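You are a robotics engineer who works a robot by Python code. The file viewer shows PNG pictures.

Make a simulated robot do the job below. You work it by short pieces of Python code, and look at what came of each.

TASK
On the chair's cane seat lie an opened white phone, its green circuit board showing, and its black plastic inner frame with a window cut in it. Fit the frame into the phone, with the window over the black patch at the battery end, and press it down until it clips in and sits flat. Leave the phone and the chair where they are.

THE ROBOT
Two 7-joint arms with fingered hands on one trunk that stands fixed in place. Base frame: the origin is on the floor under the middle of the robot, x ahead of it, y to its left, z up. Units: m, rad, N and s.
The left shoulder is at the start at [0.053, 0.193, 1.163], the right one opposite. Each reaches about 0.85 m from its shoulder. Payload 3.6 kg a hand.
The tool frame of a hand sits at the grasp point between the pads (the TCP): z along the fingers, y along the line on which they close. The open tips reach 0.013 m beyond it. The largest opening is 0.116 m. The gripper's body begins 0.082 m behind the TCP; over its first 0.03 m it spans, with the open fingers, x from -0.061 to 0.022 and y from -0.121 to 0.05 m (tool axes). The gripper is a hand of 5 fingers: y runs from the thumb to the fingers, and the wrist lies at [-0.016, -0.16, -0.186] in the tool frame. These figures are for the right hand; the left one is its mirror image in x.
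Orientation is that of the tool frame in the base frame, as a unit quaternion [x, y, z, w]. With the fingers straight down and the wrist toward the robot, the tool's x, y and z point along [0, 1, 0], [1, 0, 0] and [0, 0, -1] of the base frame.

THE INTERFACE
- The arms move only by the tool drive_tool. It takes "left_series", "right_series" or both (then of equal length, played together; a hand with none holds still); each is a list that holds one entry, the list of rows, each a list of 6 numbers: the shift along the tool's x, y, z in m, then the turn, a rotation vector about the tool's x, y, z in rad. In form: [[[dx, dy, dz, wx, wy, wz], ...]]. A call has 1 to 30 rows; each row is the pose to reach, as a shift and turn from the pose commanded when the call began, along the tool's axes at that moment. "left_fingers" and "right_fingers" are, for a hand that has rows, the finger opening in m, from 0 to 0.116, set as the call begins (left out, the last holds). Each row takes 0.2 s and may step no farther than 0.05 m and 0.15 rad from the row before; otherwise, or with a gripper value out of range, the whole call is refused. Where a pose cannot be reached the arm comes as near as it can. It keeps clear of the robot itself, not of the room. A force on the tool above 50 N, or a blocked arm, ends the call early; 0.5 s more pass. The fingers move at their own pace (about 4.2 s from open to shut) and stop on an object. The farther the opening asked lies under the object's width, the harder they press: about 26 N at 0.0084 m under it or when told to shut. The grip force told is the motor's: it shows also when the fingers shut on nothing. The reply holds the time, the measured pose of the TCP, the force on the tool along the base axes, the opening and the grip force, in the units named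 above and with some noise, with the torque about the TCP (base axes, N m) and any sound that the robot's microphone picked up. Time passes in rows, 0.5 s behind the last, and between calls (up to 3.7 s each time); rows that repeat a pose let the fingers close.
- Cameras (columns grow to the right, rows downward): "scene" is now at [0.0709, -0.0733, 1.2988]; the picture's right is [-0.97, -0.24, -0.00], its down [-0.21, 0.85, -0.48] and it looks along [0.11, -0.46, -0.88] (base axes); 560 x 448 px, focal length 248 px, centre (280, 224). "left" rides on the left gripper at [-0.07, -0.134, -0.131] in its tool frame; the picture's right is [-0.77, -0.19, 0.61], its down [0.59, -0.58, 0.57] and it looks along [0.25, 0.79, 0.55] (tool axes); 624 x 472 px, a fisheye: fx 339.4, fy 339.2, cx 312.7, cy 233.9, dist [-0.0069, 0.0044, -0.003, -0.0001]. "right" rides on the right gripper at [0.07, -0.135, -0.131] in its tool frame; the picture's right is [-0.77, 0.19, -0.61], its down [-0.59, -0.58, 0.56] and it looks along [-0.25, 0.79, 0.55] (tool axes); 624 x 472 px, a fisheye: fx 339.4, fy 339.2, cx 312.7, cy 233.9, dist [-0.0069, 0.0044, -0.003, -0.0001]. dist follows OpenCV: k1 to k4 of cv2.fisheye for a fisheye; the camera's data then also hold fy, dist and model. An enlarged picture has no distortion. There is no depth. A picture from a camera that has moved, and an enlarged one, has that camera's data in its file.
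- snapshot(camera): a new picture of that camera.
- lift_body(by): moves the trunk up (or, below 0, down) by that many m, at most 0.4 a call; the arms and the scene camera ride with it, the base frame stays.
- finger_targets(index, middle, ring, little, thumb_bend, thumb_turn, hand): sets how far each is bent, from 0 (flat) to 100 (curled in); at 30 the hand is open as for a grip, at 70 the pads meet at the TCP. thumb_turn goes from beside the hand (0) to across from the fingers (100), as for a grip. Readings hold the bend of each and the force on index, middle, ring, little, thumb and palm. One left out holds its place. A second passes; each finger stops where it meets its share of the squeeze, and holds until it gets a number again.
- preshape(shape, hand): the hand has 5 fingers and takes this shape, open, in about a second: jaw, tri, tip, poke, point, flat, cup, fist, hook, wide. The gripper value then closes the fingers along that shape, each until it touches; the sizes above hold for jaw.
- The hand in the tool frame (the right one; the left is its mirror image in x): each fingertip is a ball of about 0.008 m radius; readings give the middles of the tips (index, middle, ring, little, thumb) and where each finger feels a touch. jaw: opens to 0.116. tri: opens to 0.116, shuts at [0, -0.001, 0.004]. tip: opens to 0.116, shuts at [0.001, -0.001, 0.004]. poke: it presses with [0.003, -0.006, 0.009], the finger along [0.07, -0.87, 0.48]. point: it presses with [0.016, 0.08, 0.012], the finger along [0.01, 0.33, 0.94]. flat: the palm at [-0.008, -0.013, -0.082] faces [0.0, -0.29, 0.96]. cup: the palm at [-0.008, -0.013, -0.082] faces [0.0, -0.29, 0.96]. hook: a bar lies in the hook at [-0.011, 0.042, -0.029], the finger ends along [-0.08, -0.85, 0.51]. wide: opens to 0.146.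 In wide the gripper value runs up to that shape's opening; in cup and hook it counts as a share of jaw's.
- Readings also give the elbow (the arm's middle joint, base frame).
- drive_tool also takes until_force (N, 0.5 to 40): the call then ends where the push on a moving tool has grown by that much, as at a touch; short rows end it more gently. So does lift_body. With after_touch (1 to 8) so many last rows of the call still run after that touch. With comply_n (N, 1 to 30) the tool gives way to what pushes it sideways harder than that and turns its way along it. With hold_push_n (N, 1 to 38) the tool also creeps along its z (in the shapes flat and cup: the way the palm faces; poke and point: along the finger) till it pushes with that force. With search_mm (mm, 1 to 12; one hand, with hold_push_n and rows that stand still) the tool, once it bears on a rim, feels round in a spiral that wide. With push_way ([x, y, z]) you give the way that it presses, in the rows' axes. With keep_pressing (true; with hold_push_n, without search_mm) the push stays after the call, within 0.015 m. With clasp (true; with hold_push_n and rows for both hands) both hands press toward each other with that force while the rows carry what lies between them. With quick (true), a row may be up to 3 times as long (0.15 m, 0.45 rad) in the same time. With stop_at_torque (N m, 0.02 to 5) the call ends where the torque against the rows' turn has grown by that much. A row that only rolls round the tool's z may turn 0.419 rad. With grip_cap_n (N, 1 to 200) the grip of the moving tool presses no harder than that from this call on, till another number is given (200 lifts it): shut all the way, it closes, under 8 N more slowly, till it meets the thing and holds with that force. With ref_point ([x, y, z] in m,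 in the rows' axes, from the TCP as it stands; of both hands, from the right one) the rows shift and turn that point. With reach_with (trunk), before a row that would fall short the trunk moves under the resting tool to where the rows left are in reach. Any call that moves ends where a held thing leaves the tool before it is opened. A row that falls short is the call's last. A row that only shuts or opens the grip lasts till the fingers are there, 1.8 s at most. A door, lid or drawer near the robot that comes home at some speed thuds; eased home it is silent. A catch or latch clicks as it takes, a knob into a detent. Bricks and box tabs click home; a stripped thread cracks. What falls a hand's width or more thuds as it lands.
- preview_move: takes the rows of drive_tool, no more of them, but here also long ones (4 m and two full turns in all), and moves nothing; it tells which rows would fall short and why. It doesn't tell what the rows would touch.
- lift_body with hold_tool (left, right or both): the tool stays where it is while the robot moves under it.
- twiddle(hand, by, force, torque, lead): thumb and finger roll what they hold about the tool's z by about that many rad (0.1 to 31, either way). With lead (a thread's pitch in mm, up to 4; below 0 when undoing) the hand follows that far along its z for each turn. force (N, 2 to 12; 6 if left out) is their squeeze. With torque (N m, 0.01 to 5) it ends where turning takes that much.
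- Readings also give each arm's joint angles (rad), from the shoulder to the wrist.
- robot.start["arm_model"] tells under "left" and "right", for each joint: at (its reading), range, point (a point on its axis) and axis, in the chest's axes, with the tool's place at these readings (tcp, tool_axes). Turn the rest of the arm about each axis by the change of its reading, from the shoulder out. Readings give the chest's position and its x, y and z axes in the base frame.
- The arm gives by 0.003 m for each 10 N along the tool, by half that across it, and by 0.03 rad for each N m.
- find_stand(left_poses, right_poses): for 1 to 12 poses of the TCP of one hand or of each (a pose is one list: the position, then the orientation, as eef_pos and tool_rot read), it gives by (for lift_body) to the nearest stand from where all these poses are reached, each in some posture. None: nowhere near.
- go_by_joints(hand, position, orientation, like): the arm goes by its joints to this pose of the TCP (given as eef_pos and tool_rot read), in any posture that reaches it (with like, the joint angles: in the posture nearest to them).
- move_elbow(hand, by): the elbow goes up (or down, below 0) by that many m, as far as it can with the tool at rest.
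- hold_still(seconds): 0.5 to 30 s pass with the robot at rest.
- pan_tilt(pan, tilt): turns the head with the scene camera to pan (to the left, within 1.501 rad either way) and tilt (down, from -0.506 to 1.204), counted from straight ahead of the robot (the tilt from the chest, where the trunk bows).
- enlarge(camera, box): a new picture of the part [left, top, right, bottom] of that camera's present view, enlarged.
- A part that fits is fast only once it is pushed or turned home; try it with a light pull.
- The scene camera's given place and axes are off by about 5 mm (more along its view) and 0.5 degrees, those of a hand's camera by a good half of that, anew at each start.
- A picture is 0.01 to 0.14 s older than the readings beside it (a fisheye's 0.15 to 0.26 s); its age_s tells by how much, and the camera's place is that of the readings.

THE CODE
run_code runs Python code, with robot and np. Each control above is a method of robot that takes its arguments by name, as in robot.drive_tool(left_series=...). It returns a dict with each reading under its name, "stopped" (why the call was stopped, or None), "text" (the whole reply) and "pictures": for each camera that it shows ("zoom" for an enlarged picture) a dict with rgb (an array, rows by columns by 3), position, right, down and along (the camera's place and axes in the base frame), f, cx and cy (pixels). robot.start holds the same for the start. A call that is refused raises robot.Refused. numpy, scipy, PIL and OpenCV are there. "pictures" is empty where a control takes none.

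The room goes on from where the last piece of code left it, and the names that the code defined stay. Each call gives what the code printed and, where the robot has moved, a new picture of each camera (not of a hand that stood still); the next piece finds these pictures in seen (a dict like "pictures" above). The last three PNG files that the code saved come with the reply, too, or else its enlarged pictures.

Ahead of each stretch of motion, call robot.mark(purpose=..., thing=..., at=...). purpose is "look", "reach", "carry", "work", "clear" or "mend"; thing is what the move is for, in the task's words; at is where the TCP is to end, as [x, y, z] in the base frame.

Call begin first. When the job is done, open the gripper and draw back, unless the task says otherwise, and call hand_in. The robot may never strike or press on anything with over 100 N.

Request:
begin()

```text
The code runs in /workdir/runs/start0.
time_s: 0.0
left_eef_pos: [0.36, -0.0675, 0.7172]
left_tool_rot: [0.707, 0.707, 0.001, -0.002]
left_force: [-0.3, 0.1, -0.8]
left_wrist_torque: [0.03, 0.0, 0.04]
left_width: 0.116
left_gripper_force: 0.0
left_shape: jaw
left_bend: [30.0, 30.0, 30.0, 30.0, 30.0, 98.0]
left_finger forces: [0.0, 0.1, 0.0, 0.1, 0.0, 0.0]
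left_fingertips: [[-0.0096, 0.0661, 0.005], [0.0094, 0.0655, 0.0051], [0.0276, 0.0659, 0.0005], [0.0443, 0.066, -0.0208], [-0.0002, -0.0667, 0.0042]]
left_joint angles: [0.016, 0.066, -0.979, 1.962, -0.721, -1.353, 0.951]
left_elbow: [0.0399, 0.1918, 0.8499]
right_eef_pos: [0.1602, -0.5477, 0.715]
right_tool_rot: [0.707, 0.707, 0.001, 0.0]
right_force: [-0.3, 0.1, -1.0]
right_wrist_torque: [0.0, 0.01, 0.03]
right_width: 0.1158
right_gripper_force: 0.0
right_shape: jaw
right_bend: [30.0, 30.0, 30.0, 30.0, 30.0, 98.0]
right_finger forces: [0.0, 0.1, 0.1, 0.1, 0.1, 0.0]
right_fingertips: [[0.0087, 0.0663, 0.0052], [-0.0098, 0.0658, 0.0047], [-0.0277, 0.0657, 0.0001], [-0.0443, 0.0672, -0.0201], [-0.0007, -0.067, 0.0043]]
right_joint angles: [-0.625, 0.382, 0.881, 1.632, 1.576, -1.049, -1.201]
right_elbow: [-0.1523, -0.3152, 0.9519]
trunk travel left (down, up): [-0.358, 0.404]
chest position: [0.0324, -0.0073, 1.1661]
chest axes: [[0.9939, 0.0011, -0.1098], [-0.0004, 1.0, 0.0063], [0.1098, -0.0063, 0.9939]]
head pan, tilt: [-1.332, 1.068]
at 0 s; pictures: scene, right, left
```

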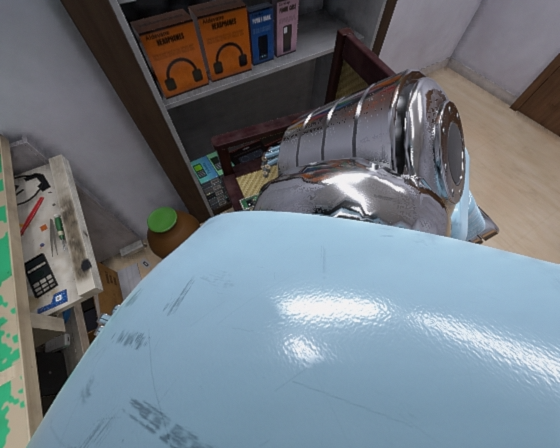

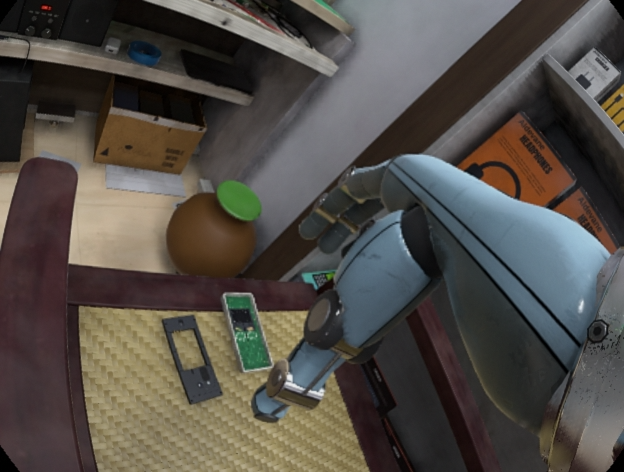

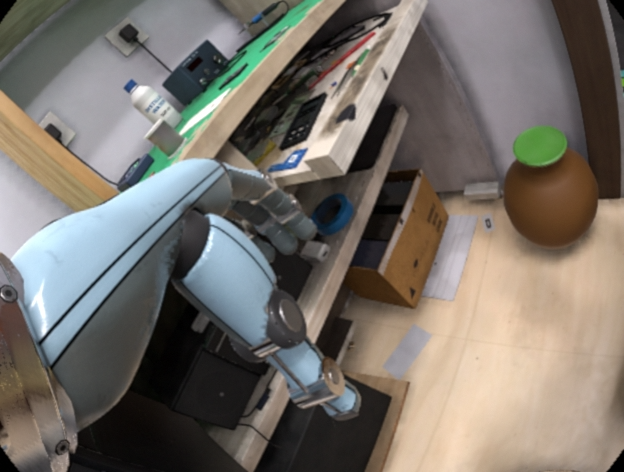

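```python
import numpy as np, cv2
from PIL import Image
s=robot.start
print(s.keys())
for k,p in s['pictures'].items():
    print(k,{a:(b if a!='rgb' else b.shape) for a,b in p.items()})
print(s['arm_model'])
r=robot.enlarge(camera='right',box=[150,280,290,420])
z=r['pictures']['zoom']; print({a:(b if a!='rgb' else b.shape) for a,b in z.items()})
Image.fromarray(z['rgb']).save('z0.png')
z0=z
r=robot.enlarge(camera='scene',box=[200,130,310,230])
z=r['pictures']['zoom']; print({a:(b if a!='rgb' else b.shape) for a,b in z.items()})
Image.fromarray(z['rgb']).save('z1.png')
zs=z
```

```text
dict_keys(['stopped', 'text', 'time_s', 'left_eef_pos', 'left_tool_rot', 'left_force', 'left_wrist_torque', 'left_width', 'left_gripper_force', 'left_shape', 'left_bend', 'left_finger forces', 'left_fingertips', 'left_joint angles', 'left_elbow', 'right_eef_pos', 'right_tool_rot', 'right_force', 'right_wrist_torque', 'right_width', 'right_gripper_force', 'right_shape', 'right_bend', 'right_finger forces', 'right_fingertips', 'right_joint angles', 'right_elbow', 'trunk travel left (down, up)', 'chest position', 'chest axes', 'head pan, tilt', 'pictures', 'arm_model'])
scene {'position': array([ 0.0709, -0.0733,  1.2988]), 'right': array([-9.715e-01, -2.371e-01, -8.000e-04]), 'down': array([-0.2082,  0.8545, -0.4759]), 'along': array([ 0.1135, -0.4621, -0.8795]), 'f': 247.6, 'cx': 280.0, 'cy': 224.0, 'age_s': 0.026, 'rgb': (448, 560, 3)}
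right {'position': array([ 0.0261, -0.4785,  0.8463]), 'right': array([ 0.1886, -0.7697,  0.6099]), 'down': array([-0.5763, -0.5895, -0.5659]), 'along': array([ 0.7951, -0.2448, -0.5548]), 'f': 339.4, 'cx': 312.7, 'cy': 233.9, 'fy': 339.2, 'dist': array([-0.0069,  0.0044, -0.003 , -0.0001]), 'model': 'fisheye', 'age_s': 0.165, 'rgb': (472, 624, 3)}
left {'position': array([ 0.2266, -0.1374,  0.847 ]), 'right': array([-0.1859, -0.7688, -0.6119]), 'down': array([-0.5785,  0.589 , -0.5642]), 'along': array([ 0.7942,  0.2491, -0.5543]), 'f': 339.4, 'cx': 312.7, 'cy': 233.9, 'fy': 339.2, 'dist': array([-0.0069,  0.0044, -0.003 , -0.0001]), 'model': 'fisheye', 'age_s': 0.229, 'rgb': (472, 624, 3)}
{'left': {'at': [0.01606, 0.06562, -0.97861, 1.96192, -0.72134, -1.35228, 0.95068], 'range': [[-1.15192, 2.96706], [-0.40143, 2.56563], [-2.56563, 2.56563], [0.03491, 2.51327], [-2.86234, 2.86234], [-2.00713, 2.00713], [-3.00197, 3.00197]], 'point': [[0.0193, 0.132, -0.0013], [0.0197, 0.2, -0.0018], [0.0212, 0.2055, -0.0952], [0.041, 0.1942, -0.3144], [0.0942, 0.1137, -0.3101], [0.1934, -0.0413, -0.2428], [0.2381, -0.0417, -0.2749]], 'axis': [[-0.0004, -0.9572, -0.2895], [0.9999, -0.0054, 0.0162], [-0.0165, -0.0592, 0.9981], [-0.832, -0.5527, -0.0465], [-0.5063, 0.791, -0.3434], [-0.4752, -0.5882, -0.6544], [-0.8123, 0.0074, 0.5832]], 'slides': [False, False, False, False, False, False, False], 'tcp': [0.373, -0.0595, -0.4102], 'tool_axes': [[0.0009, 0.9999, -0.0114], [0.9939, 0.0004, 0.1101], [0.1101, -0.0115, -0.9939]]}, 'right': {'at': [-0.62483, 0.38188, 0.88174, 1.63241, 1.57621, -1.04842, -1.20096], 'range': [[-1.15192, 2.96706], [-0.40143, 2.56563], [-2.56563, 2.56563], [0.03491, 2.51327], [-2.86234, 2.86234], [-2.00713, 2.00713], [-3.00197, 3.00197]], 'point': [[0.0191, -0.1172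, 0.0002], [0.0073, -0.1841, 0.0043], [-0.0472, -0.2141, -0.0656], [-0.1584, -0.3085, -0.2308], [-0.1203, -0.3939, -0.2552], [-0.0053, -0.5524, -0.2605], [0.0393, -0.5529, -0.2926]], 'axis': [[-0.0009, -0.9535, 0.3015], [-0.8113, 0.177, 0.5572], [-0.5827, -0.3213, -0.7465], [-0.5964, -0.4549, 0.6613], [0.5869, -0.8092, -0.0273], [-0.5443, -0.3694, -0.7532], [0.8123, -0.0078, -0.5832]], 'slides': [False, False, False, False, False, False, False], 'tcp': [0.1743, -0.5384, -0.4283], 'tool_axes': [[0.0014, 0.9999, -0.0115], [0.9939, -0.0002, 0.1101], [0.1101, -0.0116, -0.9939]]}}
{'position': array([ 0.0261, -0.4785,  0.8463]), 'right': array([ 0.1886, -0.7697,  0.6099]), 'down': array([-0.5763, -0.5895, -0.5659]), 'along': array([ 0.7951, -0.2448, -0.5548]), 'f': 1161.0, 'cx': 693.3, 'cy': -159.4, 'age_s': 0.165, 'rgb': (624, 624, 3)}
{'position': array([ 0.0709, -0.0733,  1.2988]), 'right': array([-9.715e-01, -2.371e-01, -8.000e-04]), 'down': array([-0.2082,  0.8545, -0.4759]), 'along': array([ 0.1135, -0.4621, -0.8795]), 'f': 1109.2, 'cx': 392.0, 'cy': 421.1, 'age_s': 0.026, 'rgb': (448, 560, 3)}
at 0 s; pictures: z0.png, z1.png
```

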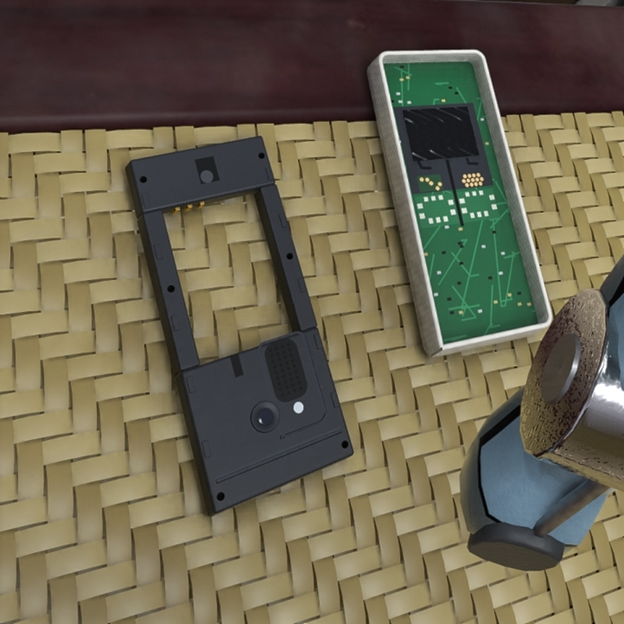

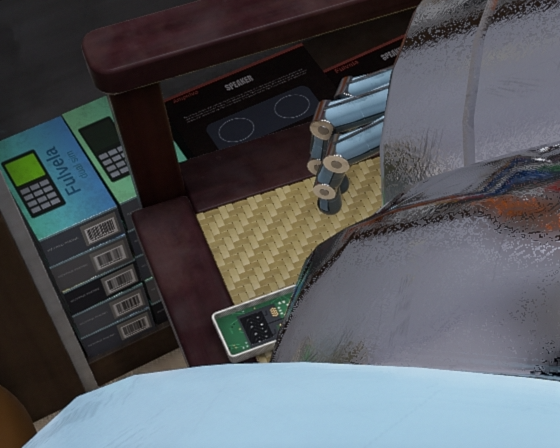

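```python
def zoom(cam,box,name):
    r=robot.enlarge(camera=cam,box=box); z=r['pictures']['zoom']
    Image.fromarray(z['rgb']).save(name); 
    print(name,z['f'],z['cx'],z['cy'],z['rgb'].shape)
    return z
zA=zoom('right',[200,285,294,379],'zA.png')
zB=zoom('right',[142,310,242,410],'zB.png')
zS=zoom('scene',[232,186,272,218],'zS.png')
```

```text
zA.png 1923.8 720.5 -292.4 (624, 624, 3)
zB.png 1543.3 953.4 -358.0 (624, 624, 3)
zS.png 3466.2 672.0 532.0 (448, 560, 3)
at 0 s; pictures: zA.png, zB.png, zS.png
```

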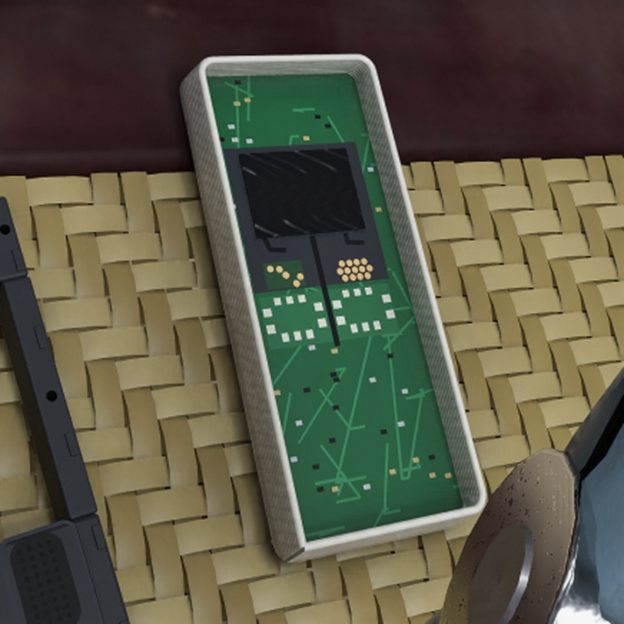

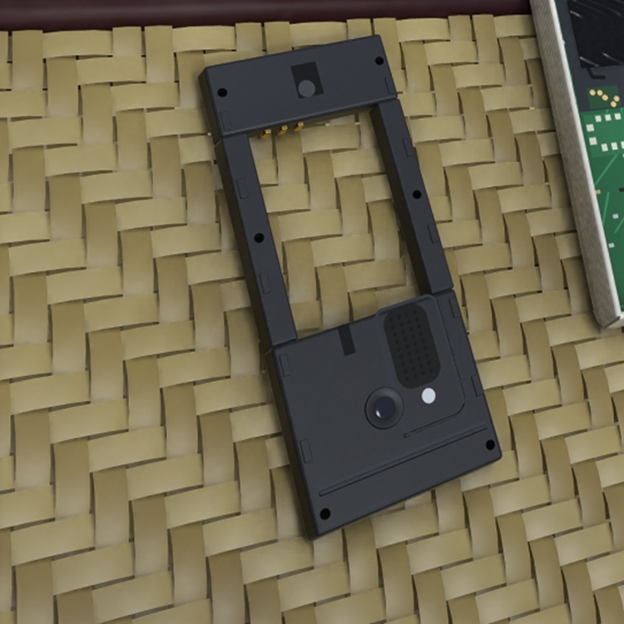

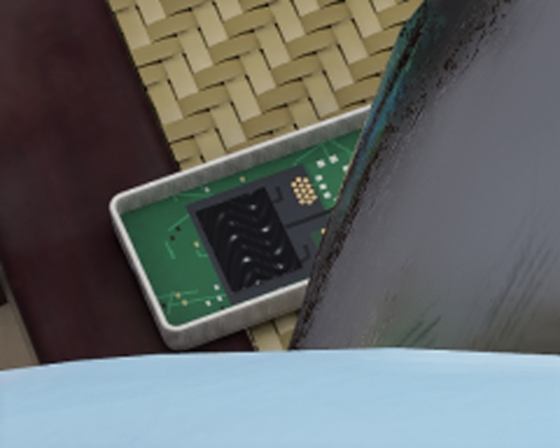

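```python
def ray(z,u,v):
    d=z['right']*(u-z['cx'])/z['f']+z['down']*(v-z['cy'])/z['f']+z['along']
    return z['position'],d/np.linalg.norm(d)
def tri(obs):
    A=np.zeros((3,3));b=np.zeros(3)
    for z,u,v in obs:
        o,d=ray(z,u,v);M=np.eye(3)-np.outer(d,d);A+=M;b+=M@o
    p=np.linalg.solve(A,b)
    e=[np.linalg.norm(np.cross(p-ray(z,u,v)[0],ray(z,u,v)[1])) for z,u,v in obs]
    return p,np.array(e)
def onz(z,u,v,h):
    o,d=ray(z,u,v);return o+d*(h-o[2])/d[2]
np.set_printoptions(precision=4,suppress=True)
for a,b in [((355,269),(305,190)),((204,61),(168,328)),((368,58),(114,202)),((378,209),(243,179)),((306,138),(197,244))]:
    print(tri([(zA,*a),(zS,*b)]))
for h in [0.47,0.48,0.49,0.5]:
    P=[onz(zA,*p,h) for p in [(199,57),(371,54),(491,511),(299,559)]]
    F=[onz(zB,*p,h-0.008) for p in [(205,67),(380,35),(501,458),(316,535)]]
    print(h,np.array(P)[:,:2].round(4).tolist(),[round(np.linalg.norm(P[i]-P[(i+1)%4]),4) for i in range(4)])
    print(h,np.array(F)[:,:2].round(4).tolist(),[round(np.linalg.norm(F[i]-F[(i+1)%4]),4) for i in range(4)])
```

```text
(array([ 0.3152, -0.6112,  0.4385]), array([0.0008, 0.0008]))
(array([ 0.3373, -0.5505,  0.4469]), array([0.0011, 0.0011]))
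(array([ 0.3662, -0.5883,  0.4477]), array([0.0006, 0.0006]))
(array([ 0.3344, -0.6107,  0.4383]), array([0.0008, 0.0008]))
(array([ 0.3405, -0.5849,  0.4389]), array([0.0009, 0.0009]))
0.47 [[0.3184, -0.544], [0.3483, -0.582], [0.2578, -0.6524], [0.226, -0.6136]] [np.float64(0.0483), np.float64(0.1146), np.float64(0.0502), np.float64(0.1157)]
0.47 [[0.2342, -0.4914], [0.2662, -0.5237], [0.188, -0.6016], [0.1561, -0.5693]] [np.float64(0.0455), np.float64(0.1104), np.float64(0.0454), np.float64(0.1103)]
0.48 [[0.3107, -0.5422], [0.3397, -0.5793], [0.2516, -0.6477], [0.2207, -0.61]] [np.float64(0.047), np.float64(0.1116), np.float64(0.0488), np.float64(0.1126)]
0.48 [[0.2288, -0.4911], [0.26, -0.5226], [0.1838, -0.5984], [0.1527, -0.567]] [np.float64(0.0443), np.float64(0.1075), np.float64(0.0442), np.float64(0.1074)]
0.49 [[0.3029, -0.5405], [0.3311, -0.5765], [0.2455, -0.6431], [0.2154, -0.6064]] [np.float64(0.0457), np.float64(0.1085), np.float64(0.0475), np.float64(0.1096)]
0.49 [[0.2234, -0.4908], [0.2537, -0.5214], [0.1796, -0.5952], [0.1494, -0.5646]] [np.float64(0.0431), np.float64(0.1046), np.float64(0.043), np.float64(0.1045)]
0.5 [[0.2951, -0.5388], [0.3226, -0.5738], [0.2393, -0.6385], [0.2101, -0.6028]] [np.float64(0.0445), np.float64(0.1055), np.float64(0.0462), np.float64(0.1065)]
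0.5 [[0.2179, -0.4904], [0.2475, -0.5202], [0.1754, -0.592], [0.146, -0.5622]] [np.float64(0.0419), np.float64(0.1018), np.float64(0.0418), np.float64(0.1017)]
at 0 s; pictures: none, as the robot has not moved
```

```python
def proj(z,P):
    P=np.asarray(P,float); d=P-z['position']
    x=d@z['right'];y=d@z['down'];w=d@z['along']
    if z.get('model')=='fisheye':
        r=np.sqrt(x*x+y*y);th=np.arctan2(r,w);k=z['dist']
        td=th*(1+k[0]*th**2+k[1]*th**4+k[2]*th**6+k[3]*th**8)
        return np.stack([z['cx']+z['f']*td*x/np.maximum(r,1e-9),z['cy']+z['fy']*td*y/np.maximum(r,1e-9)],-1)
    return np.stack([z['cx']+z['f']*x/w,z['cy']+z['f']*y/w],-1)
_ray=ray
def ray(z,u,v):
    if z.get('model')=='fisheye':
        x=(u-z['cx'])/z['f'];y=(v-z['cy'])/z['fy'];td=np.hypot(x,y);th=td;k=z['dist']
        for i in range(10): th=td/(1+k[0]*th**2+k[1]*th**4+k[2]*th**6+k[3]*th**8)
        d=np.sin(th)*(z['right']*x+z['down']*y)/td+np.cos(th)*z['along']
        return z['position'],d/np.linalg.norm(d)
    return _ray(z,u,v)
def topdown(z,h,x0,x1,y0,y1,res):
    xs=np.arange(x0,x1,res);ys=np.arange(y1,y0,-res)
    X,Y=np.meshgrid(xs,ys);P=np.stack([X,Y,np.full_like(X,h)],-1)
    uv=proj(z,P).astype(np.float32)
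    return cv2.remap(z['rgb'],uv[...,0]-.5,uv[...,1]-.5,cv2.INTER_LINEAR)
R0=s['pictures']['right'];S0=s['pictures']['scene']
a=topdown(R0,0.433,-0.3,0.6,-1.1,-0.2,0.0015);b=topdown(S0,0.433,-0.3,0.6,-1.1,-0.2,0.0015)
Image.fromarray(np.hstack([a,b])).save('td.png')
print('cane near front',onz(R0,78,308,.433),'near side',onz(R0,95,470,.433),'far front',onz(zs,197,213,.433),'far side',onz(zs,380,157,.433))
zS2=zoom('scene',[190,10,420,194],'zS2.png')
zR2=zoom('right',[0,130,200,400],'zR2.png')
for h in [.6,.63,.66,.69]:
    print(h,[onz(R0,*p,h)[:2] for p in [(22,165),(77,170),(68,290),(72,465),(0,280)]])
    print('  far',[onz(zs,*p,h)[:2] for p in [(83,35),(93,72),(400,-10),(200,0)]])
```

```text
cane near front [ 0.1883 -0.394   0.433 ] near side [ 0.0313 -0.5077  0.433 ] far front [ 0.4252 -0.7097  0.433 ] far side [ 0.2671 -0.8225  0.433 ]
zS2.png 602.8 219.1 521.0 (448, 560, 3)
zR2.png 485.6 769.8 226.3 (624, 624, 3)
0.6 [array([ 0.1875, -0.2949]), array([ 0.2267, -0.3362]), array([ 0.1291, -0.4133]), array([ 0.0236, -0.4815]), array([ 0.097 , -0.3671])]
  far [array([ 0.518 , -0.7524]), array([ 0.4933, -0.7123]), array([ 0.2595, -0.8741]), array([ 0.4317, -0.8189])]
0.63 [array([ 0.1679, -0.3173]), array([ 0.2023, -0.3535]), array([ 0.1166, -0.4212]), array([ 0.0239, -0.4811]), array([ 0.0884, -0.3807])]
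  far [array([ 0.4988, -0.7232]), array([ 0.4751, -0.6849]), array([ 0.2514, -0.8397]), array([ 0.4162, -0.7869])]
0.66 [array([ 0.1482, -0.3396]), array([ 0.1779, -0.3708]), array([ 0.104 , -0.4291]), array([ 0.0242, -0.4807]), array([ 0.0797, -0.3943])]
  far [array([ 0.4796, -0.6941]), array([ 0.457 , -0.6575]), array([ 0.2433, -0.8053]), array([ 0.4007, -0.7549])]
0.69 [array([ 0.1285, -0.362 ]), array([ 0.1534, -0.3882]), array([ 0.0915, -0.4371]), array([ 0.0245, -0.4804]), array([ 0.0711, -0.4078])]
  far [array([ 0.4604, -0.6649]), array([ 0.4389, -0.63  ]), array([ 0.2352, -0.771 ]), array([ 0.3852, -0.7229])]
at 0 s; pictures: td.png, zS2.png, zR2.png
```

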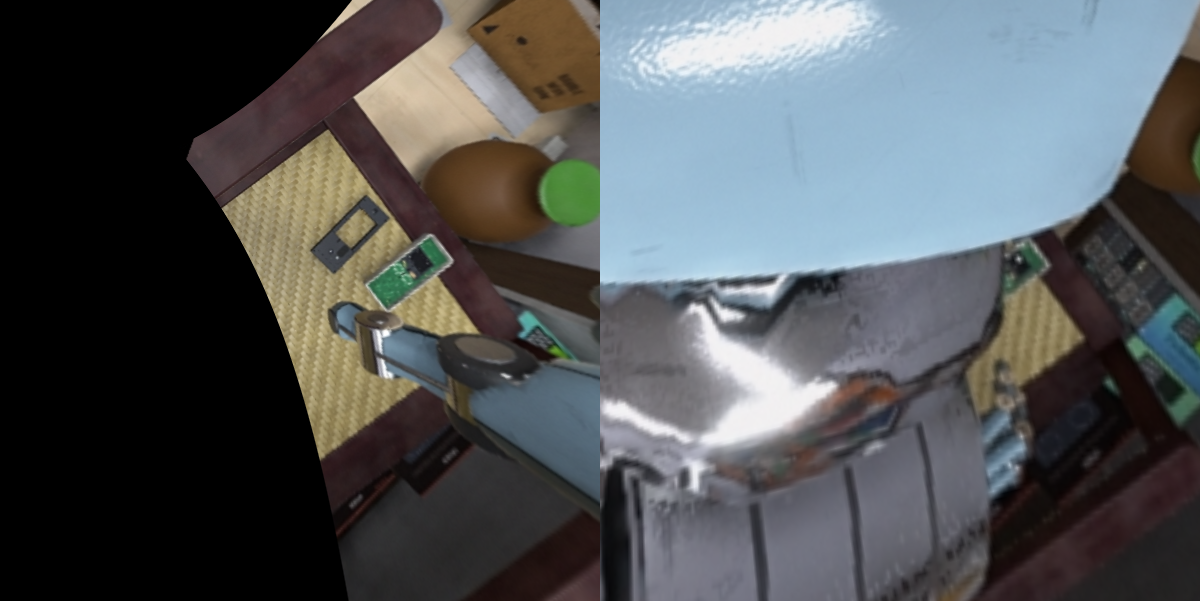

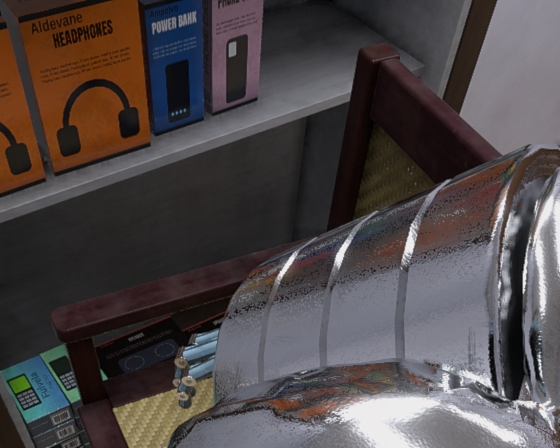

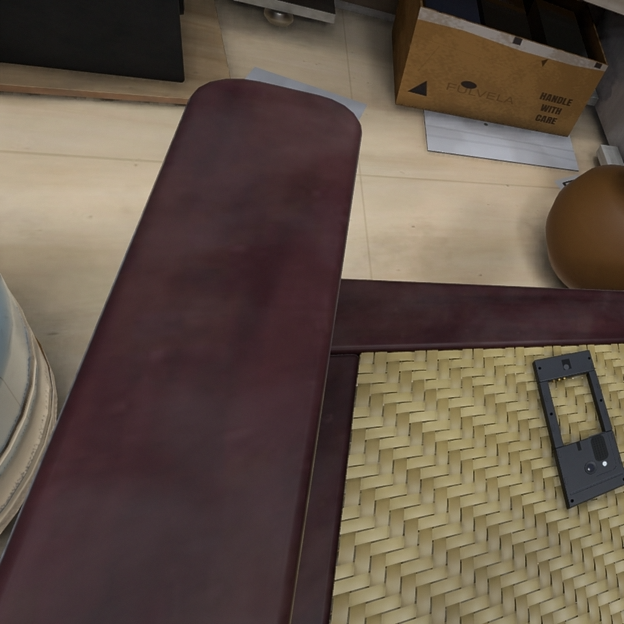

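```python
from scipy.spatial.transform import Rotation as Rot
def Ryaw(deg):
    a=np.radians(deg);y=np.array([np.cos(a),np.sin(a),0]);z=np.array([0,0,-1.]);x=np.cross(y,z)
    return Rot.from_matrix(np.stack([x,y,z],1))
def pose(p,R): return [float(v) for v in list(p)+list(R.as_quat())]
F=np.array([onz(zB,*p,0.439) for p in [(205,67),(380,35),(501,458),(316,535)]]);print(F,F.mean(0),[np.linalg.norm(F[i]-F[(i+1)%4]) for i in range(4)])
W=np.array([onz(zB,*p,0.439) for p in [(248,133),(378,104),(432,295),(296,342)]]);print(W,[np.linalg.norm(W[i]-W[(i+1)%4]) for i in range(4)])
P=np.array([onz(zA,*p,.447) for p in [(199,57),(371,54),(491,511),(299,559)]]);print(P,P.mean(0),[np.linalg.norm(P[i]-P[(i+1)%4]) for i in range(4)])
g=pose([0.222,-0.551,0.444],Ryaw(45));pl=pose([0.304,-0.606,0.452],Ryaw(37.4))
for ps in [[g],[pl],[g,pl]]:
    print(robot.find_stand(right_poses=ps)['text'])
print(robot.find_stand(right_poses=[pose([0.222,-0.551,0.444],Ryaw(135))])['text'])
p0=np.array(s['right_eef_pos']);Rr0=Rot.from_quat(s['right_tool_rot'])
def row(p0,R0,p,R): return [float(v) for v in list(R0.inv().apply(np.array(p)-p0))+list((R0.inv()*R).as_rotvec())]
for p,y in [([0.222,-0.551,0.715],45),([0.222,-0.551,0.68],45),([0.304,-0.606,0.715],37.4),([0.304,-0.606,0.75],37.4)]:
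    r=robot.preview_move(right_series=[[row(p0,Rr0,p,Ryaw(y))]]);print(r['text'])
print(r.keys())
zL=zoom('left',[250,250,560,472],'zL.png')
zS3=zoom('scene',[0,130,250,400],'zS3.png')
```

```text
[[ 0.2466 -0.4922  0.439 ]
 [ 0.2806 -0.5264  0.439 ]
 [ 0.1977 -0.609   0.439 ]
 [ 0.1639 -0.5747  0.439 ]] [ 0.2222 -0.5506  0.439 ] [np.float64(0.04820785388847407), np.float64(0.11698116496676089), np.float64(0.04809164495433402), np.float64(0.11686004310261669)]
[[ 0.2373 -0.5109  0.439 ]
 [ 0.2625 -0.536   0.439 ]
 [ 0.2246 -0.5739  0.439 ]
 [ 0.1985 -0.5486  0.439 ]] [np.float64(0.035577646981002596), np.float64(0.053553342295392596), np.float64(0.03636854267855791), np.float64(0.05411512119590237)]
[[ 0.3363 -0.548   0.447 ]
 [ 0.3679 -0.5883  0.447 ]
 [ 0.272  -0.663   0.447 ]
 [ 0.2382 -0.6218  0.447 ]] [ 0.3036 -0.6053  0.447 ] [np.float64(0.05126699162723427), np.float64(0.12160182476753341), np.float64(0.053226290517260764), np.float64(0.12279460337064345)]
by: -0.3
by: -0.3
by: -0.3
by: -0.3
every row is in reach
right fingertips at the last pose, as now bent (base frame): [[0.262, -0.497, 0.71], [0.275, -0.51, 0.71], [0.288, -0.523, 0.715], [0.3, -0.534, 0.735], [0.174, -0.597, 0.711]]
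every row is in reach
right fingertips at the last pose, as now bent (base frame): [[0.262, -0.497, 0.675], [0.275, -0.51, 0.675], [0.288, -0.523, 0.68], [0.3, -0.534, 0.7], [0.174, -0.597, 0.676]]
every row is in reach
right fingertips at the last pose, as now bent (base frame): [[0.351, -0.558, 0.71], [0.362, -0.573, 0.71], [0.373, -0.587, 0.715], [0.383, -0.6, 0.735], [0.25, -0.645, 0.711]]
every row is in reach
right fingertips at the last pose, as now bent (base frame): [[0.351, -0.558, 0.745], [0.362, -0.573, 0.745], [0.373, -0.587, 0.75], [0.383, -0.6, 0.77], [0.25, -0.645, 0.746]]
dict_keys(['stopped', 'text', 'every row is in reach', 'right fingertips at the last pose, as now bent (base frame)', 'pictures'])
zL.png 447.8 101.5 49.4 (624, 624, 3)
zS3.png 410.8 464.6 156.0 (448, 560, 3)
at 0 s; pictures: scene, zL.png, zS3.png
```

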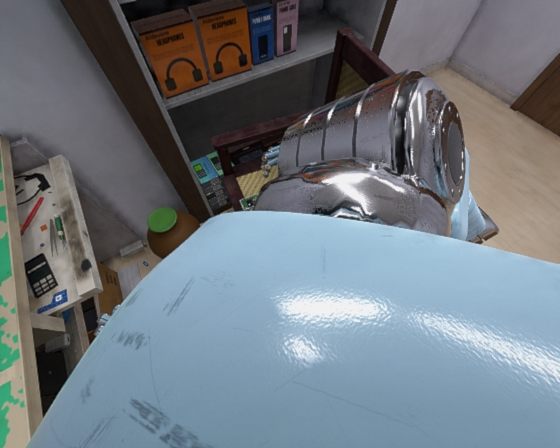

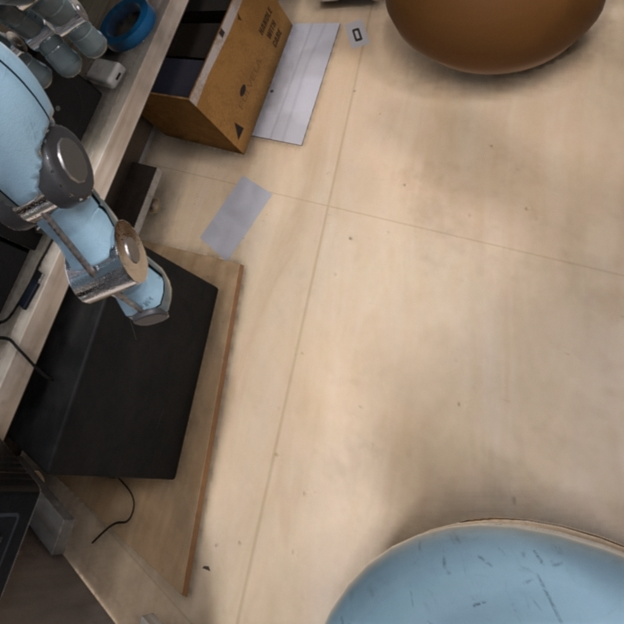

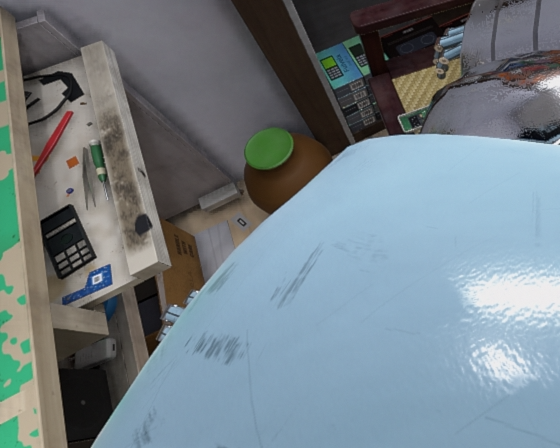

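```python
L0=s['pictures']['left']
print('drawer corner',tri([(zS3,160,263),(L0,333,160)]))
print('drawer calc',tri([(zS3,68,240),(L0,303,121)]))
print('pot lid',tri([(zS3,269,147),(L0,541,146),(R0,239,200)]))
print('tape',tri([(L0,333,213),(R0,145,52)]))
print('plank',[onz(zL,*p,0.02) for p in [(240,264),(186,592)]])
for h in [.76,.8]:print('desk edge',[onz(L0,*p,h) for p in [(345,5),(200,150)]],[onz(zS3,*p,h) for p in [(15,0),(55,440)]])
print('shelf edge',[onz(L0,*p,.3) for p in [(405,110),(345,260),(240,460)]])
print('chair back top',[onz(zS2,375,52,h) for h in [.85,.9,.95]],[onz(zS2,500,155,h) for h in [.85,.9,.95]])
M=s['arm_model']['right']
def fk(q,cp,ca):
    T=np.eye(4);pts=[]
    for i in range(7):
        p=np.array(M['point'][i]);a=np.array(M['axis'][i]);a=a/np.linalg.norm(a)
        pts.append(T[:3,:3]@p+T[:3,3])
        Rm=Rot.from_rotvec(a*(q[i]-M['at'][i])).as_matrix();A=np.eye(4);A[:3,:3]=Rm;A[:3,3]=p-Rm@p;T=T@A
    C=np.array(ca).T
    tcp=C@(T[:3,:3]@np.array(M['tcp'])+T[:3,3])+cp
    Rt=C@T[:3,:3]@np.array(M['tool_axes']).T
    return tcp,Rt,np.array(pts)@C.T+cp
cp=np.array(s['chest position']);ca=s['chest axes']
print(fk(s['right_joint angles'],cp,ca))
from scipy.optimize import least_squares
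lo,hi=np.array(M['range']).T
def ik(p,R,q0,cp,ca,w=0.003):
    def f(q):
        t,Rt,_=fk(q,cp,ca)
        return np.r_[t-p,0.3*Rot.from_matrix(R.as_matrix().T@Rt).as_rotvec(),w*(q-q0)]
    return least_squares(f,np.clip(q0,lo+1e-3,hi-1e-3),bounds=(lo,hi)).x
q=np.array(s['right_joint angles'])
for p,y in [([0.222,-0.551,0.744],45),([0.304,-0.606,0.75],37.4)]:
    q=ik(np.array(p),Ryaw(y),q,cp,ca);t,_,pts=fk(q,cp,ca);print(q,t,pts[[1,3,5]])
```

```text
drawer corner (array([ 0.5511, -0.1122,  0.681 ]), array([0.0004, 0.0004]))
drawer calc (array([ 0.7048, -0.1075,  0.6846]), array([0.0027, 0.0027]))
pot lid (array([ 0.739 , -0.4938,  0.2968]), array([0.0037, 0.0027, 0.0052]))
tape (array([ 0.8401, -0.011 ,  0.4263]), array([0.0035, 0.0035]))
plank [array([0.6014, 0.1021, 0.02  ]), array([0.2621, 0.3623, 0.02  ])]
desk edge [array([ 0.8644, -0.2985,  0.76  ]), array([0.6897, 0.0299, 0.76  ])] [array([ 1.0404, -0.4802,  0.76  ]), array([0.4895, 0.0896, 0.76  ])]
desk edge [array([ 0.5711, -0.2244,  0.8   ]), array([ 0.4768, -0.047 ,  0.8   ])] [array([ 0.9685, -0.45  ,  0.8   ]), array([0.4584, 0.0775, 0.8   ])]
shelf edge [array([ 1.2609, -0.3596,  0.3   ]), array([0.8363, 0.0468, 0.3   ]), array([0.4688, 0.4559, 0.3   ])]
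chair back top [array([ 0.0922, -1.1201,  0.85  ]), array([ 0.0899, -1.0035,  0.9   ]), array([ 0.0875, -0.8869,  0.95  ])] [array([-0.0907, -0.9022,  0.85  ]), array([-0.0727, -0.8099,  0.9   ]), array([-0.0547, -0.7175,  0.95  ])]
(array([ 0.1586, -0.5425,  0.7175]), array([[-0.001 ,  0.9999, -0.0007],
       [ 1.    ,  0.0009, -0.0044],
       [-0.0045, -0.0007, -1.    ]]), array([[ 0.0515, -0.1245,  1.1635],
       [ 0.0402, -0.1914,  1.1684],
       [-0.0216, -0.221 ,  1.1048],
       [-0.1503, -0.3145,  0.9522],
       [-0.1151, -0.3997,  0.9231],
       [-0.0012, -0.558 ,  0.9041],
       [ 0.0395, -0.5582,  0.8672]]))
[-0.2976  0.8256  0.746   1.0987  1.7108 -1.6075 -1.7512] [ 0.222  -0.5509  0.744 ] [[ 0.0457 -0.1923  1.165 ]
 [-0.0306 -0.4335  0.9801]
 [ 0.1203 -0.6755  0.9305]]
[ 0.0314  0.985   0.6449  0.6654  1.6333 -1.5571 -1.7825] [ 0.304  -0.6059  0.75  ] [[ 0.0521 -0.1925  1.1635]
 [ 0.0654 -0.4619  1.0039]
 [ 0.1867 -0.716   0.9364]]
at 0 s; pictures: none, as the robot has not moved
```

```python
ua=np.array([np.cos(np.radians(36)),np.sin(np.radians(36)),0]);va=np.array([ua[1],-ua[0],0])
def rest_dist(p):
    u,v,z=p@ua,p@va,p[2]
    d=np.array([max(u+0.02,0,-0.55-u),max(0.35-v,0,v-0.407),max(z-0.62,0,0.58-z)])
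    return np.linalg.norm(d)
def clear(pts):
    L=[pts[1]+(pts[3]-pts[1])*t for t in np.linspace(0,1,20)]+[pts[3]+(pts[5]-pts[3])*t for t in np.linspace(0,1,20)]
    return min(rest_dist(p) for p in L)
def ikz(p,R,q0,cp,ca,ez):
    def f(q):
        t,Rt,pts=fk(q,cp,ca)
        return np.r_[t-p,0.3*Rot.from_matrix(R.as_matrix().T@Rt).as_rotvec(),0.05*(pts[3][2]-ez),0.0003*(q-q0)]
    return least_squares(f,np.clip(q0,lo+1e-3,hi-1e-3),bounds=(lo,hi)).x
for d in [.24,.27,.3]:
  c=cp-[0,0,d]
  for p,y in [([0.222,-0.551,0.444],45),([0.304,-0.606,0.45],37.4)]:
    q=np.array([-0.2976,0.8256,0.746,1.0987,1.7108,-1.6075,-1.7512])
    for ez in [.72,.76,.8,.84]:
        q=ikz(np.array(p),Ryaw(y),q,c,ca,ez);t,_,pts=fk(q,c,ca);print(d,y,q.round(2),round(np.linalg.norm(t-p),4),pts[3].round(3),round(clear(pts),3))
```

```text
0.24 45 [-0.16  0.78  0.74  0.86  1.58 -1.6  -1.93] 0.0 [ 0.004 -0.426  0.72 ] 0.076
0.24 45 [-0.27  0.96  0.33  0.85  2.05 -1.39 -1.99] 0.0 [-0.011 -0.452  0.76 ] 0.104
0.24 45 [-0.3   1.15 -0.11  0.85  2.52 -1.24 -2.13] 0.0 [-0.002 -0.475  0.8  ] 0.132
0.24 45 [-0.25  1.27 -0.44  0.85  2.86 -1.17 -2.26] 0.0 [ 0.015 -0.487  0.823] 0.148
0.24 37.4 [ 0.34  0.96  1.38  0.22  0.68 -1.59 -2.13] 0.0051 [ 0.124 -0.459  0.773] 0.152
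0.24 37.4 [ 0.36  0.96  1.51  0.2   0.55 -1.59 -2.15] 0.005 [ 0.124 -0.46   0.776] 0.154
0.24 37.4 [ 0.36  0.97  1.53  0.18  0.52 -1.59 -2.15] 0.005 [ 0.124 -0.461  0.778] 0.156
0.24 37.4 [ 0.36  0.98  1.49  0.17  0.57 -1.58 -2.15] 0.0051 [ 0.124 -0.463  0.78 ] 0.158
0.27 45 [-0.3   0.88  0.57  0.99  1.85 -1.5  -1.86] 0.0 [-0.026 -0.442  0.72 ] 0.075
0.27 45 [-0.39  1.05  0.27  0.98  2.21 -1.32 -1.94] 0.0 [-0.03  -0.465  0.76 ] 0.103
0.27 45 [-0.41  1.23 -0.08  0.98  2.61 -1.19 -2.1 ] 0.0 [-0.016 -0.484  0.8  ] 0.131
0.27 45 [-0.38  1.34 -0.32  0.98  2.86 -1.14 -2.21] 0.0001 [-0.    -0.493  0.82 ] 0.146
0.27 37.4 [ 0.26  0.9   1.15  0.45  0.97 -1.68 -1.97] 0.0 [ 0.112 -0.451  0.725] 0.107
0.27 37.4 [ 0.09  1.12 -0.    0.44  2.23 -1.4  -1.98] 0.0 [ 0.087 -0.473  0.757] 0.136
0.27 37.4 [ 0.15  1.25 -0.65  0.45  2.86 -1.32 -2.1 ] 0.0001 [ 0.094 -0.481  0.778] 0.155
0.27 37.4 [ 0.14  1.25 -0.65  0.46  2.86 -1.32 -2.1 ] 0.0003 [ 0.093 -0.481  0.778] 0.156
0.3 45 [-0.41  0.97  0.5   1.09  2.01 -1.42 -1.81] 0.0 [-0.044 -0.455  0.72 ] 0.075
0.3 45 [-0.49  1.13  0.26  1.08  2.33 -1.27 -1.91] 0.0 [-0.042 -0.474  0.76 ] 0.103
0.3 45 [-0.52  1.31 -0.03  1.08  2.69 -1.16 -2.08] 0.0 [-0.024 -0.491  0.8  ] 0.132
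0.3 45 [-0.51  1.39 -0.18  1.08  2.86 -1.13 -2.17] 0.0001 [-0.012 -0.496  0.815] 0.142
0.3 37.4 [-0.02  1.06  0.41  0.66  1.9  -1.46 -1.8 ] 0.0 [ 0.057 -0.471  0.72 ] 0.098
0.3 37.4 [-0.05  1.25 -0.16  0.66  2.52 -1.3  -1.93] 0.0 [ 0.058 -0.488  0.759] 0.135
0.3 37.4 [ 0.    1.35 -0.53  0.66  2.86 -1.25 -2.03] 0.0001 [ 0.068 -0.494  0.779] 0.154
0.3 37.4 [-0.    1.35 -0.52  0.67  2.86 -1.24 -2.03] 0.0002 [ 0.068 -0.494  0.779] 0.154
at 0 s; pictures: none, as the robot has not moved
```

```python
st={'p':p0.copy(),'R':Rr0}
st['p']=np.array([0.1602,-0.5477,0.715]);st['R']=Ryaw(0)
def show(r,extra=()):
    for k in ['stopped','time_s','right_eef_pos','right_tool_rot','right_force','right_wrist_torque','right_width','right_gripper_force','right_finger forces','right_elbow']+list(extra):
        if k in r: print(k,r[k])
    for k in r:
        if k not in s and k not in('pictures',): print('  *',k,r[k])
def rows_to(p,R,n,ease=True):
    full=np.array(row(st['p'],st['R'],p,R))
    t=np.arange(1,n+1)/n
    if ease: t=0.5*t+0.5*(3*t*t-2*t**3)
    return [[float(v) for v in full*k] for k in t]
def go(p,R,n,ease=True,**kw):
    r=robot.drive_tool(right_series=[rows_to(p,R,n,ease)],**kw)
    if r['stopped']:
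        st['p']=np.array(r['right_eef_pos']);st['R']=Rot.from_quat(r['right_tool_rot'])
    else:
        st['p']=np.array(p,float);st['R']=R
    return r
robot.mark(purpose='reach',thing='black inner frame',at=[0.222,-0.551,0.446])
r=robot.preshape(shape='wide',hand='right')
r=go([0.222,-0.551,0.765],Ryaw(45),8)
print(r['text']); r1=r
```

```text
time_s: 3.8
left_eef_pos: [0.3599, -0.0676, 0.7174]
left_tool_rot: [0.707, 0.707, 0.0, -0.002]
left_force: [0.9, -0.4, 0.1]
left_wrist_torque: [0.0, -0.03, -0.01]
left_width: 0.116
left_gripper_force: 0.1
left_shape: jaw
left_bend: [30.0, 30.0, 30.0, 30.0, 30.0, 98.0]
left_finger forces: [0.1, 0.0, 0.0, 0.1, 0.1, 0.1]
left_fingertips: [[-0.0096, 0.0661, 0.005], [0.0094, 0.0655, 0.0051], [0.0276, 0.0659, 0.0005], [0.0443, 0.066, -0.0208], [-0.0002, -0.0667, 0.0042]]
left_joint angles: [0.016, 0.065, -0.979, 1.962, -0.721, -1.354, 0.949]
left_elbow: [0.0399, 0.1918, 0.8499]
right_eef_pos: [0.2208, -0.5487, 0.7657]
right_tool_rot: [0.382, 0.924, 0.001, 0.002]
right_force: [-0.5, 1.0, 0.6]
right_wrist_torque: [0.01, 0.02, -0.05]
right_width: 0.1457
right_gripper_force: 0.2
right_shape: wide
right_bend: [22.0, 23.0, 22.0, 16.0, 38.0, 97.0]
right_finger forces: [0.0, 0.0, 0.0, 0.0, 0.0, 0.1]
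right_fingertips: [[0.0091, 0.0809, -0.0046], [-0.0101, 0.0808, -0.0058], [-0.0282, 0.0812, -0.0099], [-0.0455, 0.0773, -0.0323], [0.0, -0.0808, -0.0044]]
right_joint angles: [-0.375, 0.84, 0.754, 1.222, 1.775, -1.583, -1.674]
right_elbow: [-0.0485, -0.4369, 0.9912]
right joints allow a turn about the tool's z of: [3.142, -1.745]
trunk travel left (down, up): [-0.358, 0.404]
chest position: [0.0324, -0.0074, 1.1661]
chest axes: [[0.9939, 0.0006, -0.1099], [0.0001, 1.0, 0.0064], [0.1099, -0.0064, 0.9939]]
head pan, tilt: [-1.332, 1.068]
at 4 s; pictures: scene, right
```

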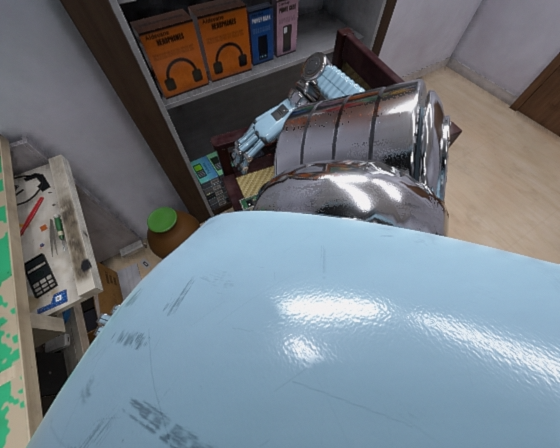

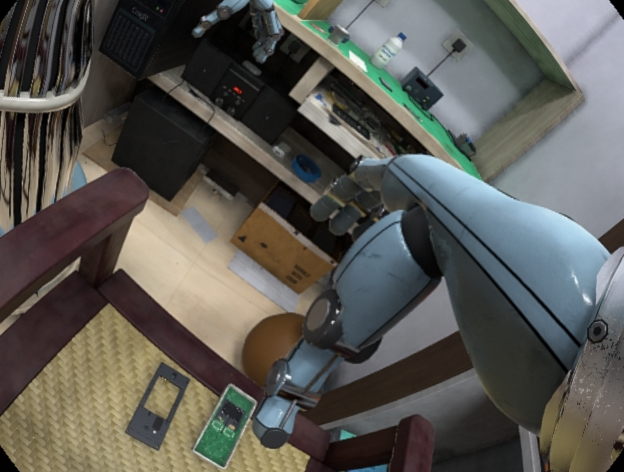

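```python
R1=seen['right']
z1A=zoom('right',[175,378,269,472],'z1A.png')
z1B=zoom('right',[108,356,208,456],'z1B.png')
z1C=zoom('right',[0,150,180,330],'z1C.png')
print(z1A['position'],R1['position'])
```

```text
z1A.png 1356.0 764.4 -618.1 (624, 624, 3)
z1B.png 1187.7 1011.2 -463.4 (624, 624, 3)
z1C.png 637.8 887.1 293.2 (624, 624, 3)
[ 0.077  -0.5966  0.8975] [ 0.077  -0.5966  0.8975]
at 4 s; pictures: z1A.png, z1B.png, z1C.png
```

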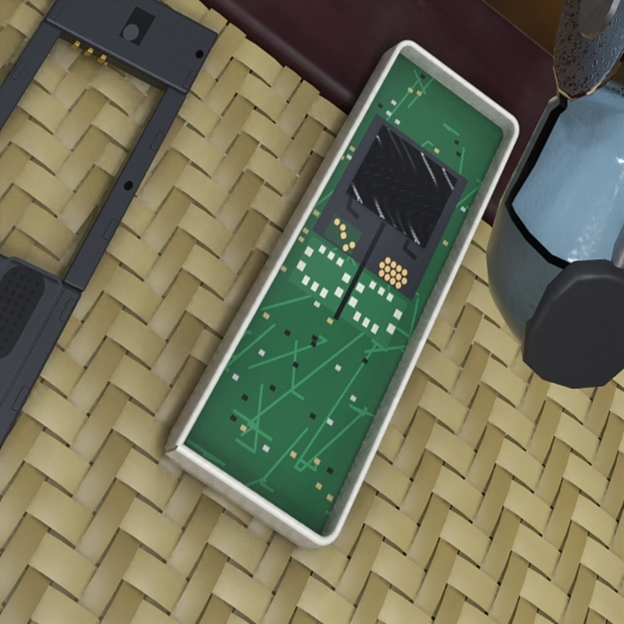

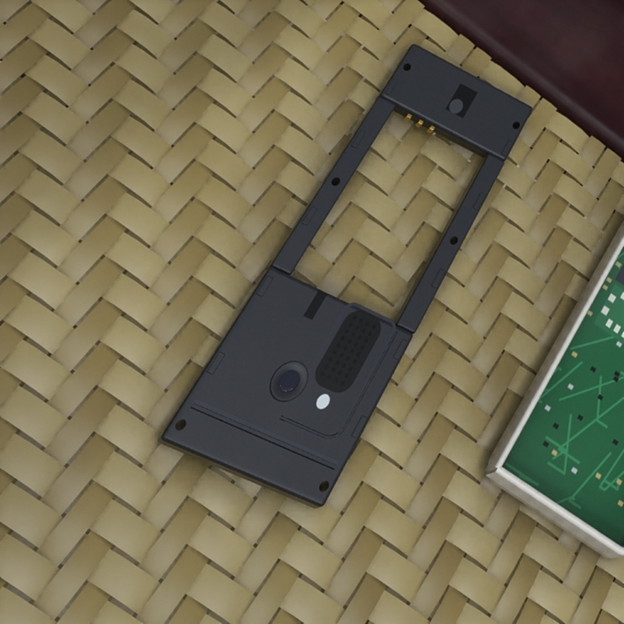

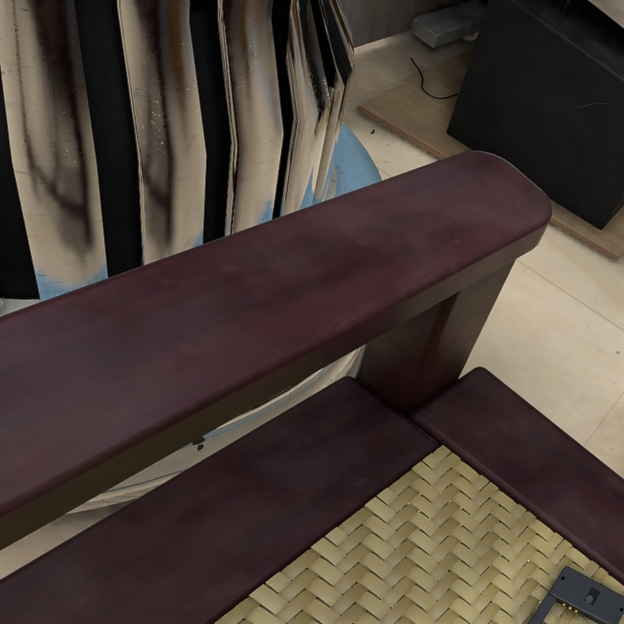

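```python
def blob(z,u,v,rad=9,dark=True):
    g=z['rgb'].astype(float).mean(2)
    for it in range(3):
        ui,vi=int(round(u)),int(round(v))
        w=g[vi-rad:vi+rad+1,ui-rad:ui+rad+1];Y,X=np.mgrid[vi-rad:vi+rad+1,ui-rad:ui+rad+1]
        m=(X-u)**2+(Y-v)**2<=rad*rad
        bg=np.median(w[m&((X-u)**2+(Y-v)**2>(rad-2)**2)])
        d=(bg-w) if dark else (w-bg)
        d=np.clip(d-0.4*d[m].max(),0,None)*m
        u,v=(d*X).sum()/d.sum(),(d*Y).sum()/d.sum()
    return u+.5,v+.5
holes0=[(222,92),(379,61),(490,445),(325,513),(259,238),(417,194)]
holes1=[(407,67),(516,125),(324,486),(180,425),(335,181),(454,240)]
H0=[blob(zB,*p) for p in holes0];H1=[blob(z1B,*p,rad=8) for p in holes1]
for a,b in zip(H0,H1): print(tri([(zB,*a),(z1B,*b)]))
print('hex',tri([(zA,355,269),(z1A,393,273)]))
print('rim',tri([(zA,204,61),(z1A,406,44)]),tri([(zA,303,549),(z1A,178,447)]))
print('cane corner',tri([(zR2,360,353),(z1C,443,447)]))
for a,b in [((357,118),(549,207)),((197,88),(478,152))]:
    p,e=tri([(zR2,*a),(z1C,*b)]);print('rest',p,e,p@ua,p@va)
for h in [.61,.62,.63]: print(h,[onz(z1C,*p,h)@va for p in [(0,317),(400,176),(0,513),(500,250)]],[onz(zR2,*p,h)@va for p in [(0,560),(170,140),(292,620),(352,200)]])
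```

```text
(array([ 0.2432, -0.5007,  0.4356]), array([0.0018, 0.0018]))
(array([ 0.2741, -0.5315,  0.4355]), array([0.0018, 0.0018]))
(array([ 0.1991, -0.607 ,  0.4351]), array([0.0018, 0.0018]))
(array([ 0.1683, -0.5762,  0.435 ]), array([0.0018, 0.0018]))
(array([ 0.2156, -0.5289,  0.4355]), array([0.0018, 0.0018]))
(array([ 0.2463, -0.5592,  0.435 ]), array([0.0018, 0.0018]))
hex (array([ 0.3161, -0.6129,  0.4334]), array([0.0019, 0.0019]))
rim (array([ 0.3389, -0.5517,  0.4405]), array([0.0021, 0.0021])) (array([ 0.2429, -0.6252,  0.4396]), array([0.0018, 0.0018]))
cane corner (array([ 0.1933, -0.3924,  0.4225]), array([0.0021, 0.0021]))
rest [ 0.2062 -0.3508  0.6231] [0.0002 0.0002] -0.039392048353339794 0.40502388309720244
rest [ 0.1841 -0.3002  0.6069] [0.0004 0.0004] -0.027487537129802685 0.35112711509000083
0.61 [np.float64(0.3521192397152401), np.float64(0.35150499239681837), np.float64(0.40842398029969995), np.float64(0.407961938688164)] [np.float64(0.3526701010252159), np.float64(0.35055461470840854), np.float64(0.41060435669656387), np.float64(0.4084878620363263)]
0.62 [np.float64(0.35823401409977484), np.float64(0.35764113190547214), np.float64(0.41258032892477525), np.float64(0.41213435832581446)] [np.float64(0.35477698743520447), np.float64(0.3527510265655748), np.float64(0.4102595183637955), np.float64(0.4082325918229077)]
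0.63 [np.float64(0.36434878848430957), np.float64(0.3637772714141259), np.float64(0.41673667754985055), np.float64(0.4163067779634649)] [np.float64(0.3568838738451931), np.float64(0.3549474384227409), np.float64(0.40991468003102705), np.float64(0.4079773216094892)]
at 4 s; pictures: none, as the robot has not moved
```

```python
r=robot.move_elbow(hand='right',by=0.06);show(r,['right_joint angles'])
r=robot.lift_body(by=-0.19);print(r['text']);r2=r
```

```text
stopped None
time_s 4.7
right_eef_pos [0.2207, -0.5491, 0.7654]
right_tool_rot [0.382, 0.924, 0.001, -0.001]
right_force [0.1, -0.4, 1.2]
right_wrist_torque [-0.02, 0.0, 0.01]
right_width 0.1457
right_gripper_force 0.1
right_finger forces [0.0, 0.0, 0.0, 0.0, 0.1, 0.1]
right_elbow [-0.0624, -0.4659, 1.0532]
right_joint angles [-0.543, 1.052, 0.463, 1.208, 2.161, -1.328, -1.78]
time_s: 7.7
left_eef_pos: [0.3598, -0.0699, 0.5278]
left_tool_rot: [0.707, 0.707, 0.001, -0.003]
left_force: [-0.2, 0.3, 0.5]
left_wrist_torque: [0.01, -0.02, 0.01]
left_width: 0.116
left_gripper_force: 0.1
left_shape: jaw
left_bend: [30.0, 30.0, 30.0, 30.0, 30.0, 98.0]
left_finger forces: [0.0, 0.0, 0.0, 0.0, 0.0, 0.0]
left_fingertips: [[-0.0096, 0.0661, 0.005], [0.0094, 0.0655, 0.0051], [0.0276, 0.0659, 0.0005], [0.0443, 0.066, -0.0208], [-0.0002, -0.0667, 0.0042]]
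left_joint angles: [0.103, 0.108, -1.059, 2.054, -0.859, -1.4, 1.004]
left_elbow: [0.0612, 0.2, 0.6584]
right_eef_pos: [0.2208, -0.5488, 0.5755]
right_tool_rot: [0.382, 0.924, 0.002, 0.001]
right_force: [0.1, 0.1, 0.3]
right_wrist_torque: [0.03, -0.01, -0.02]
right_width: 0.1457
right_gripper_force: 0.0
right_shape: wide
right_bend: [22.0, 23.0, 22.0, 16.0, 38.0, 97.0]
right_finger forces: [0.0, 0.1, 0.0, 0.1, 0.0, 0.0]
right_fingertips: [[0.0091, 0.0809, -0.0046], [-0.0101, 0.0808, -0.0058], [-0.0282, 0.0812, -0.0099], [-0.0455, 0.0773, -0.0323], [0.0, -0.0808, -0.0044]]
right_joint angles: [-0.361, 0.78, 0.878, 1.248, 1.848, -1.613, -1.763]
right_elbow: [-0.0269, -0.427, 0.8098]
trunk travel left (down, up): [-0.168, 0.594]
chest position: [0.0953, -0.0057, 0.9771]
chest axes: [[0.9492, 0.002, -0.3148], [0.0, 1.0, 0.0064], [0.3148, -0.0061, 0.9491]]
head pan, tilt: [-1.332, 1.068]
at 8 s; pictures: scene, right, left
```

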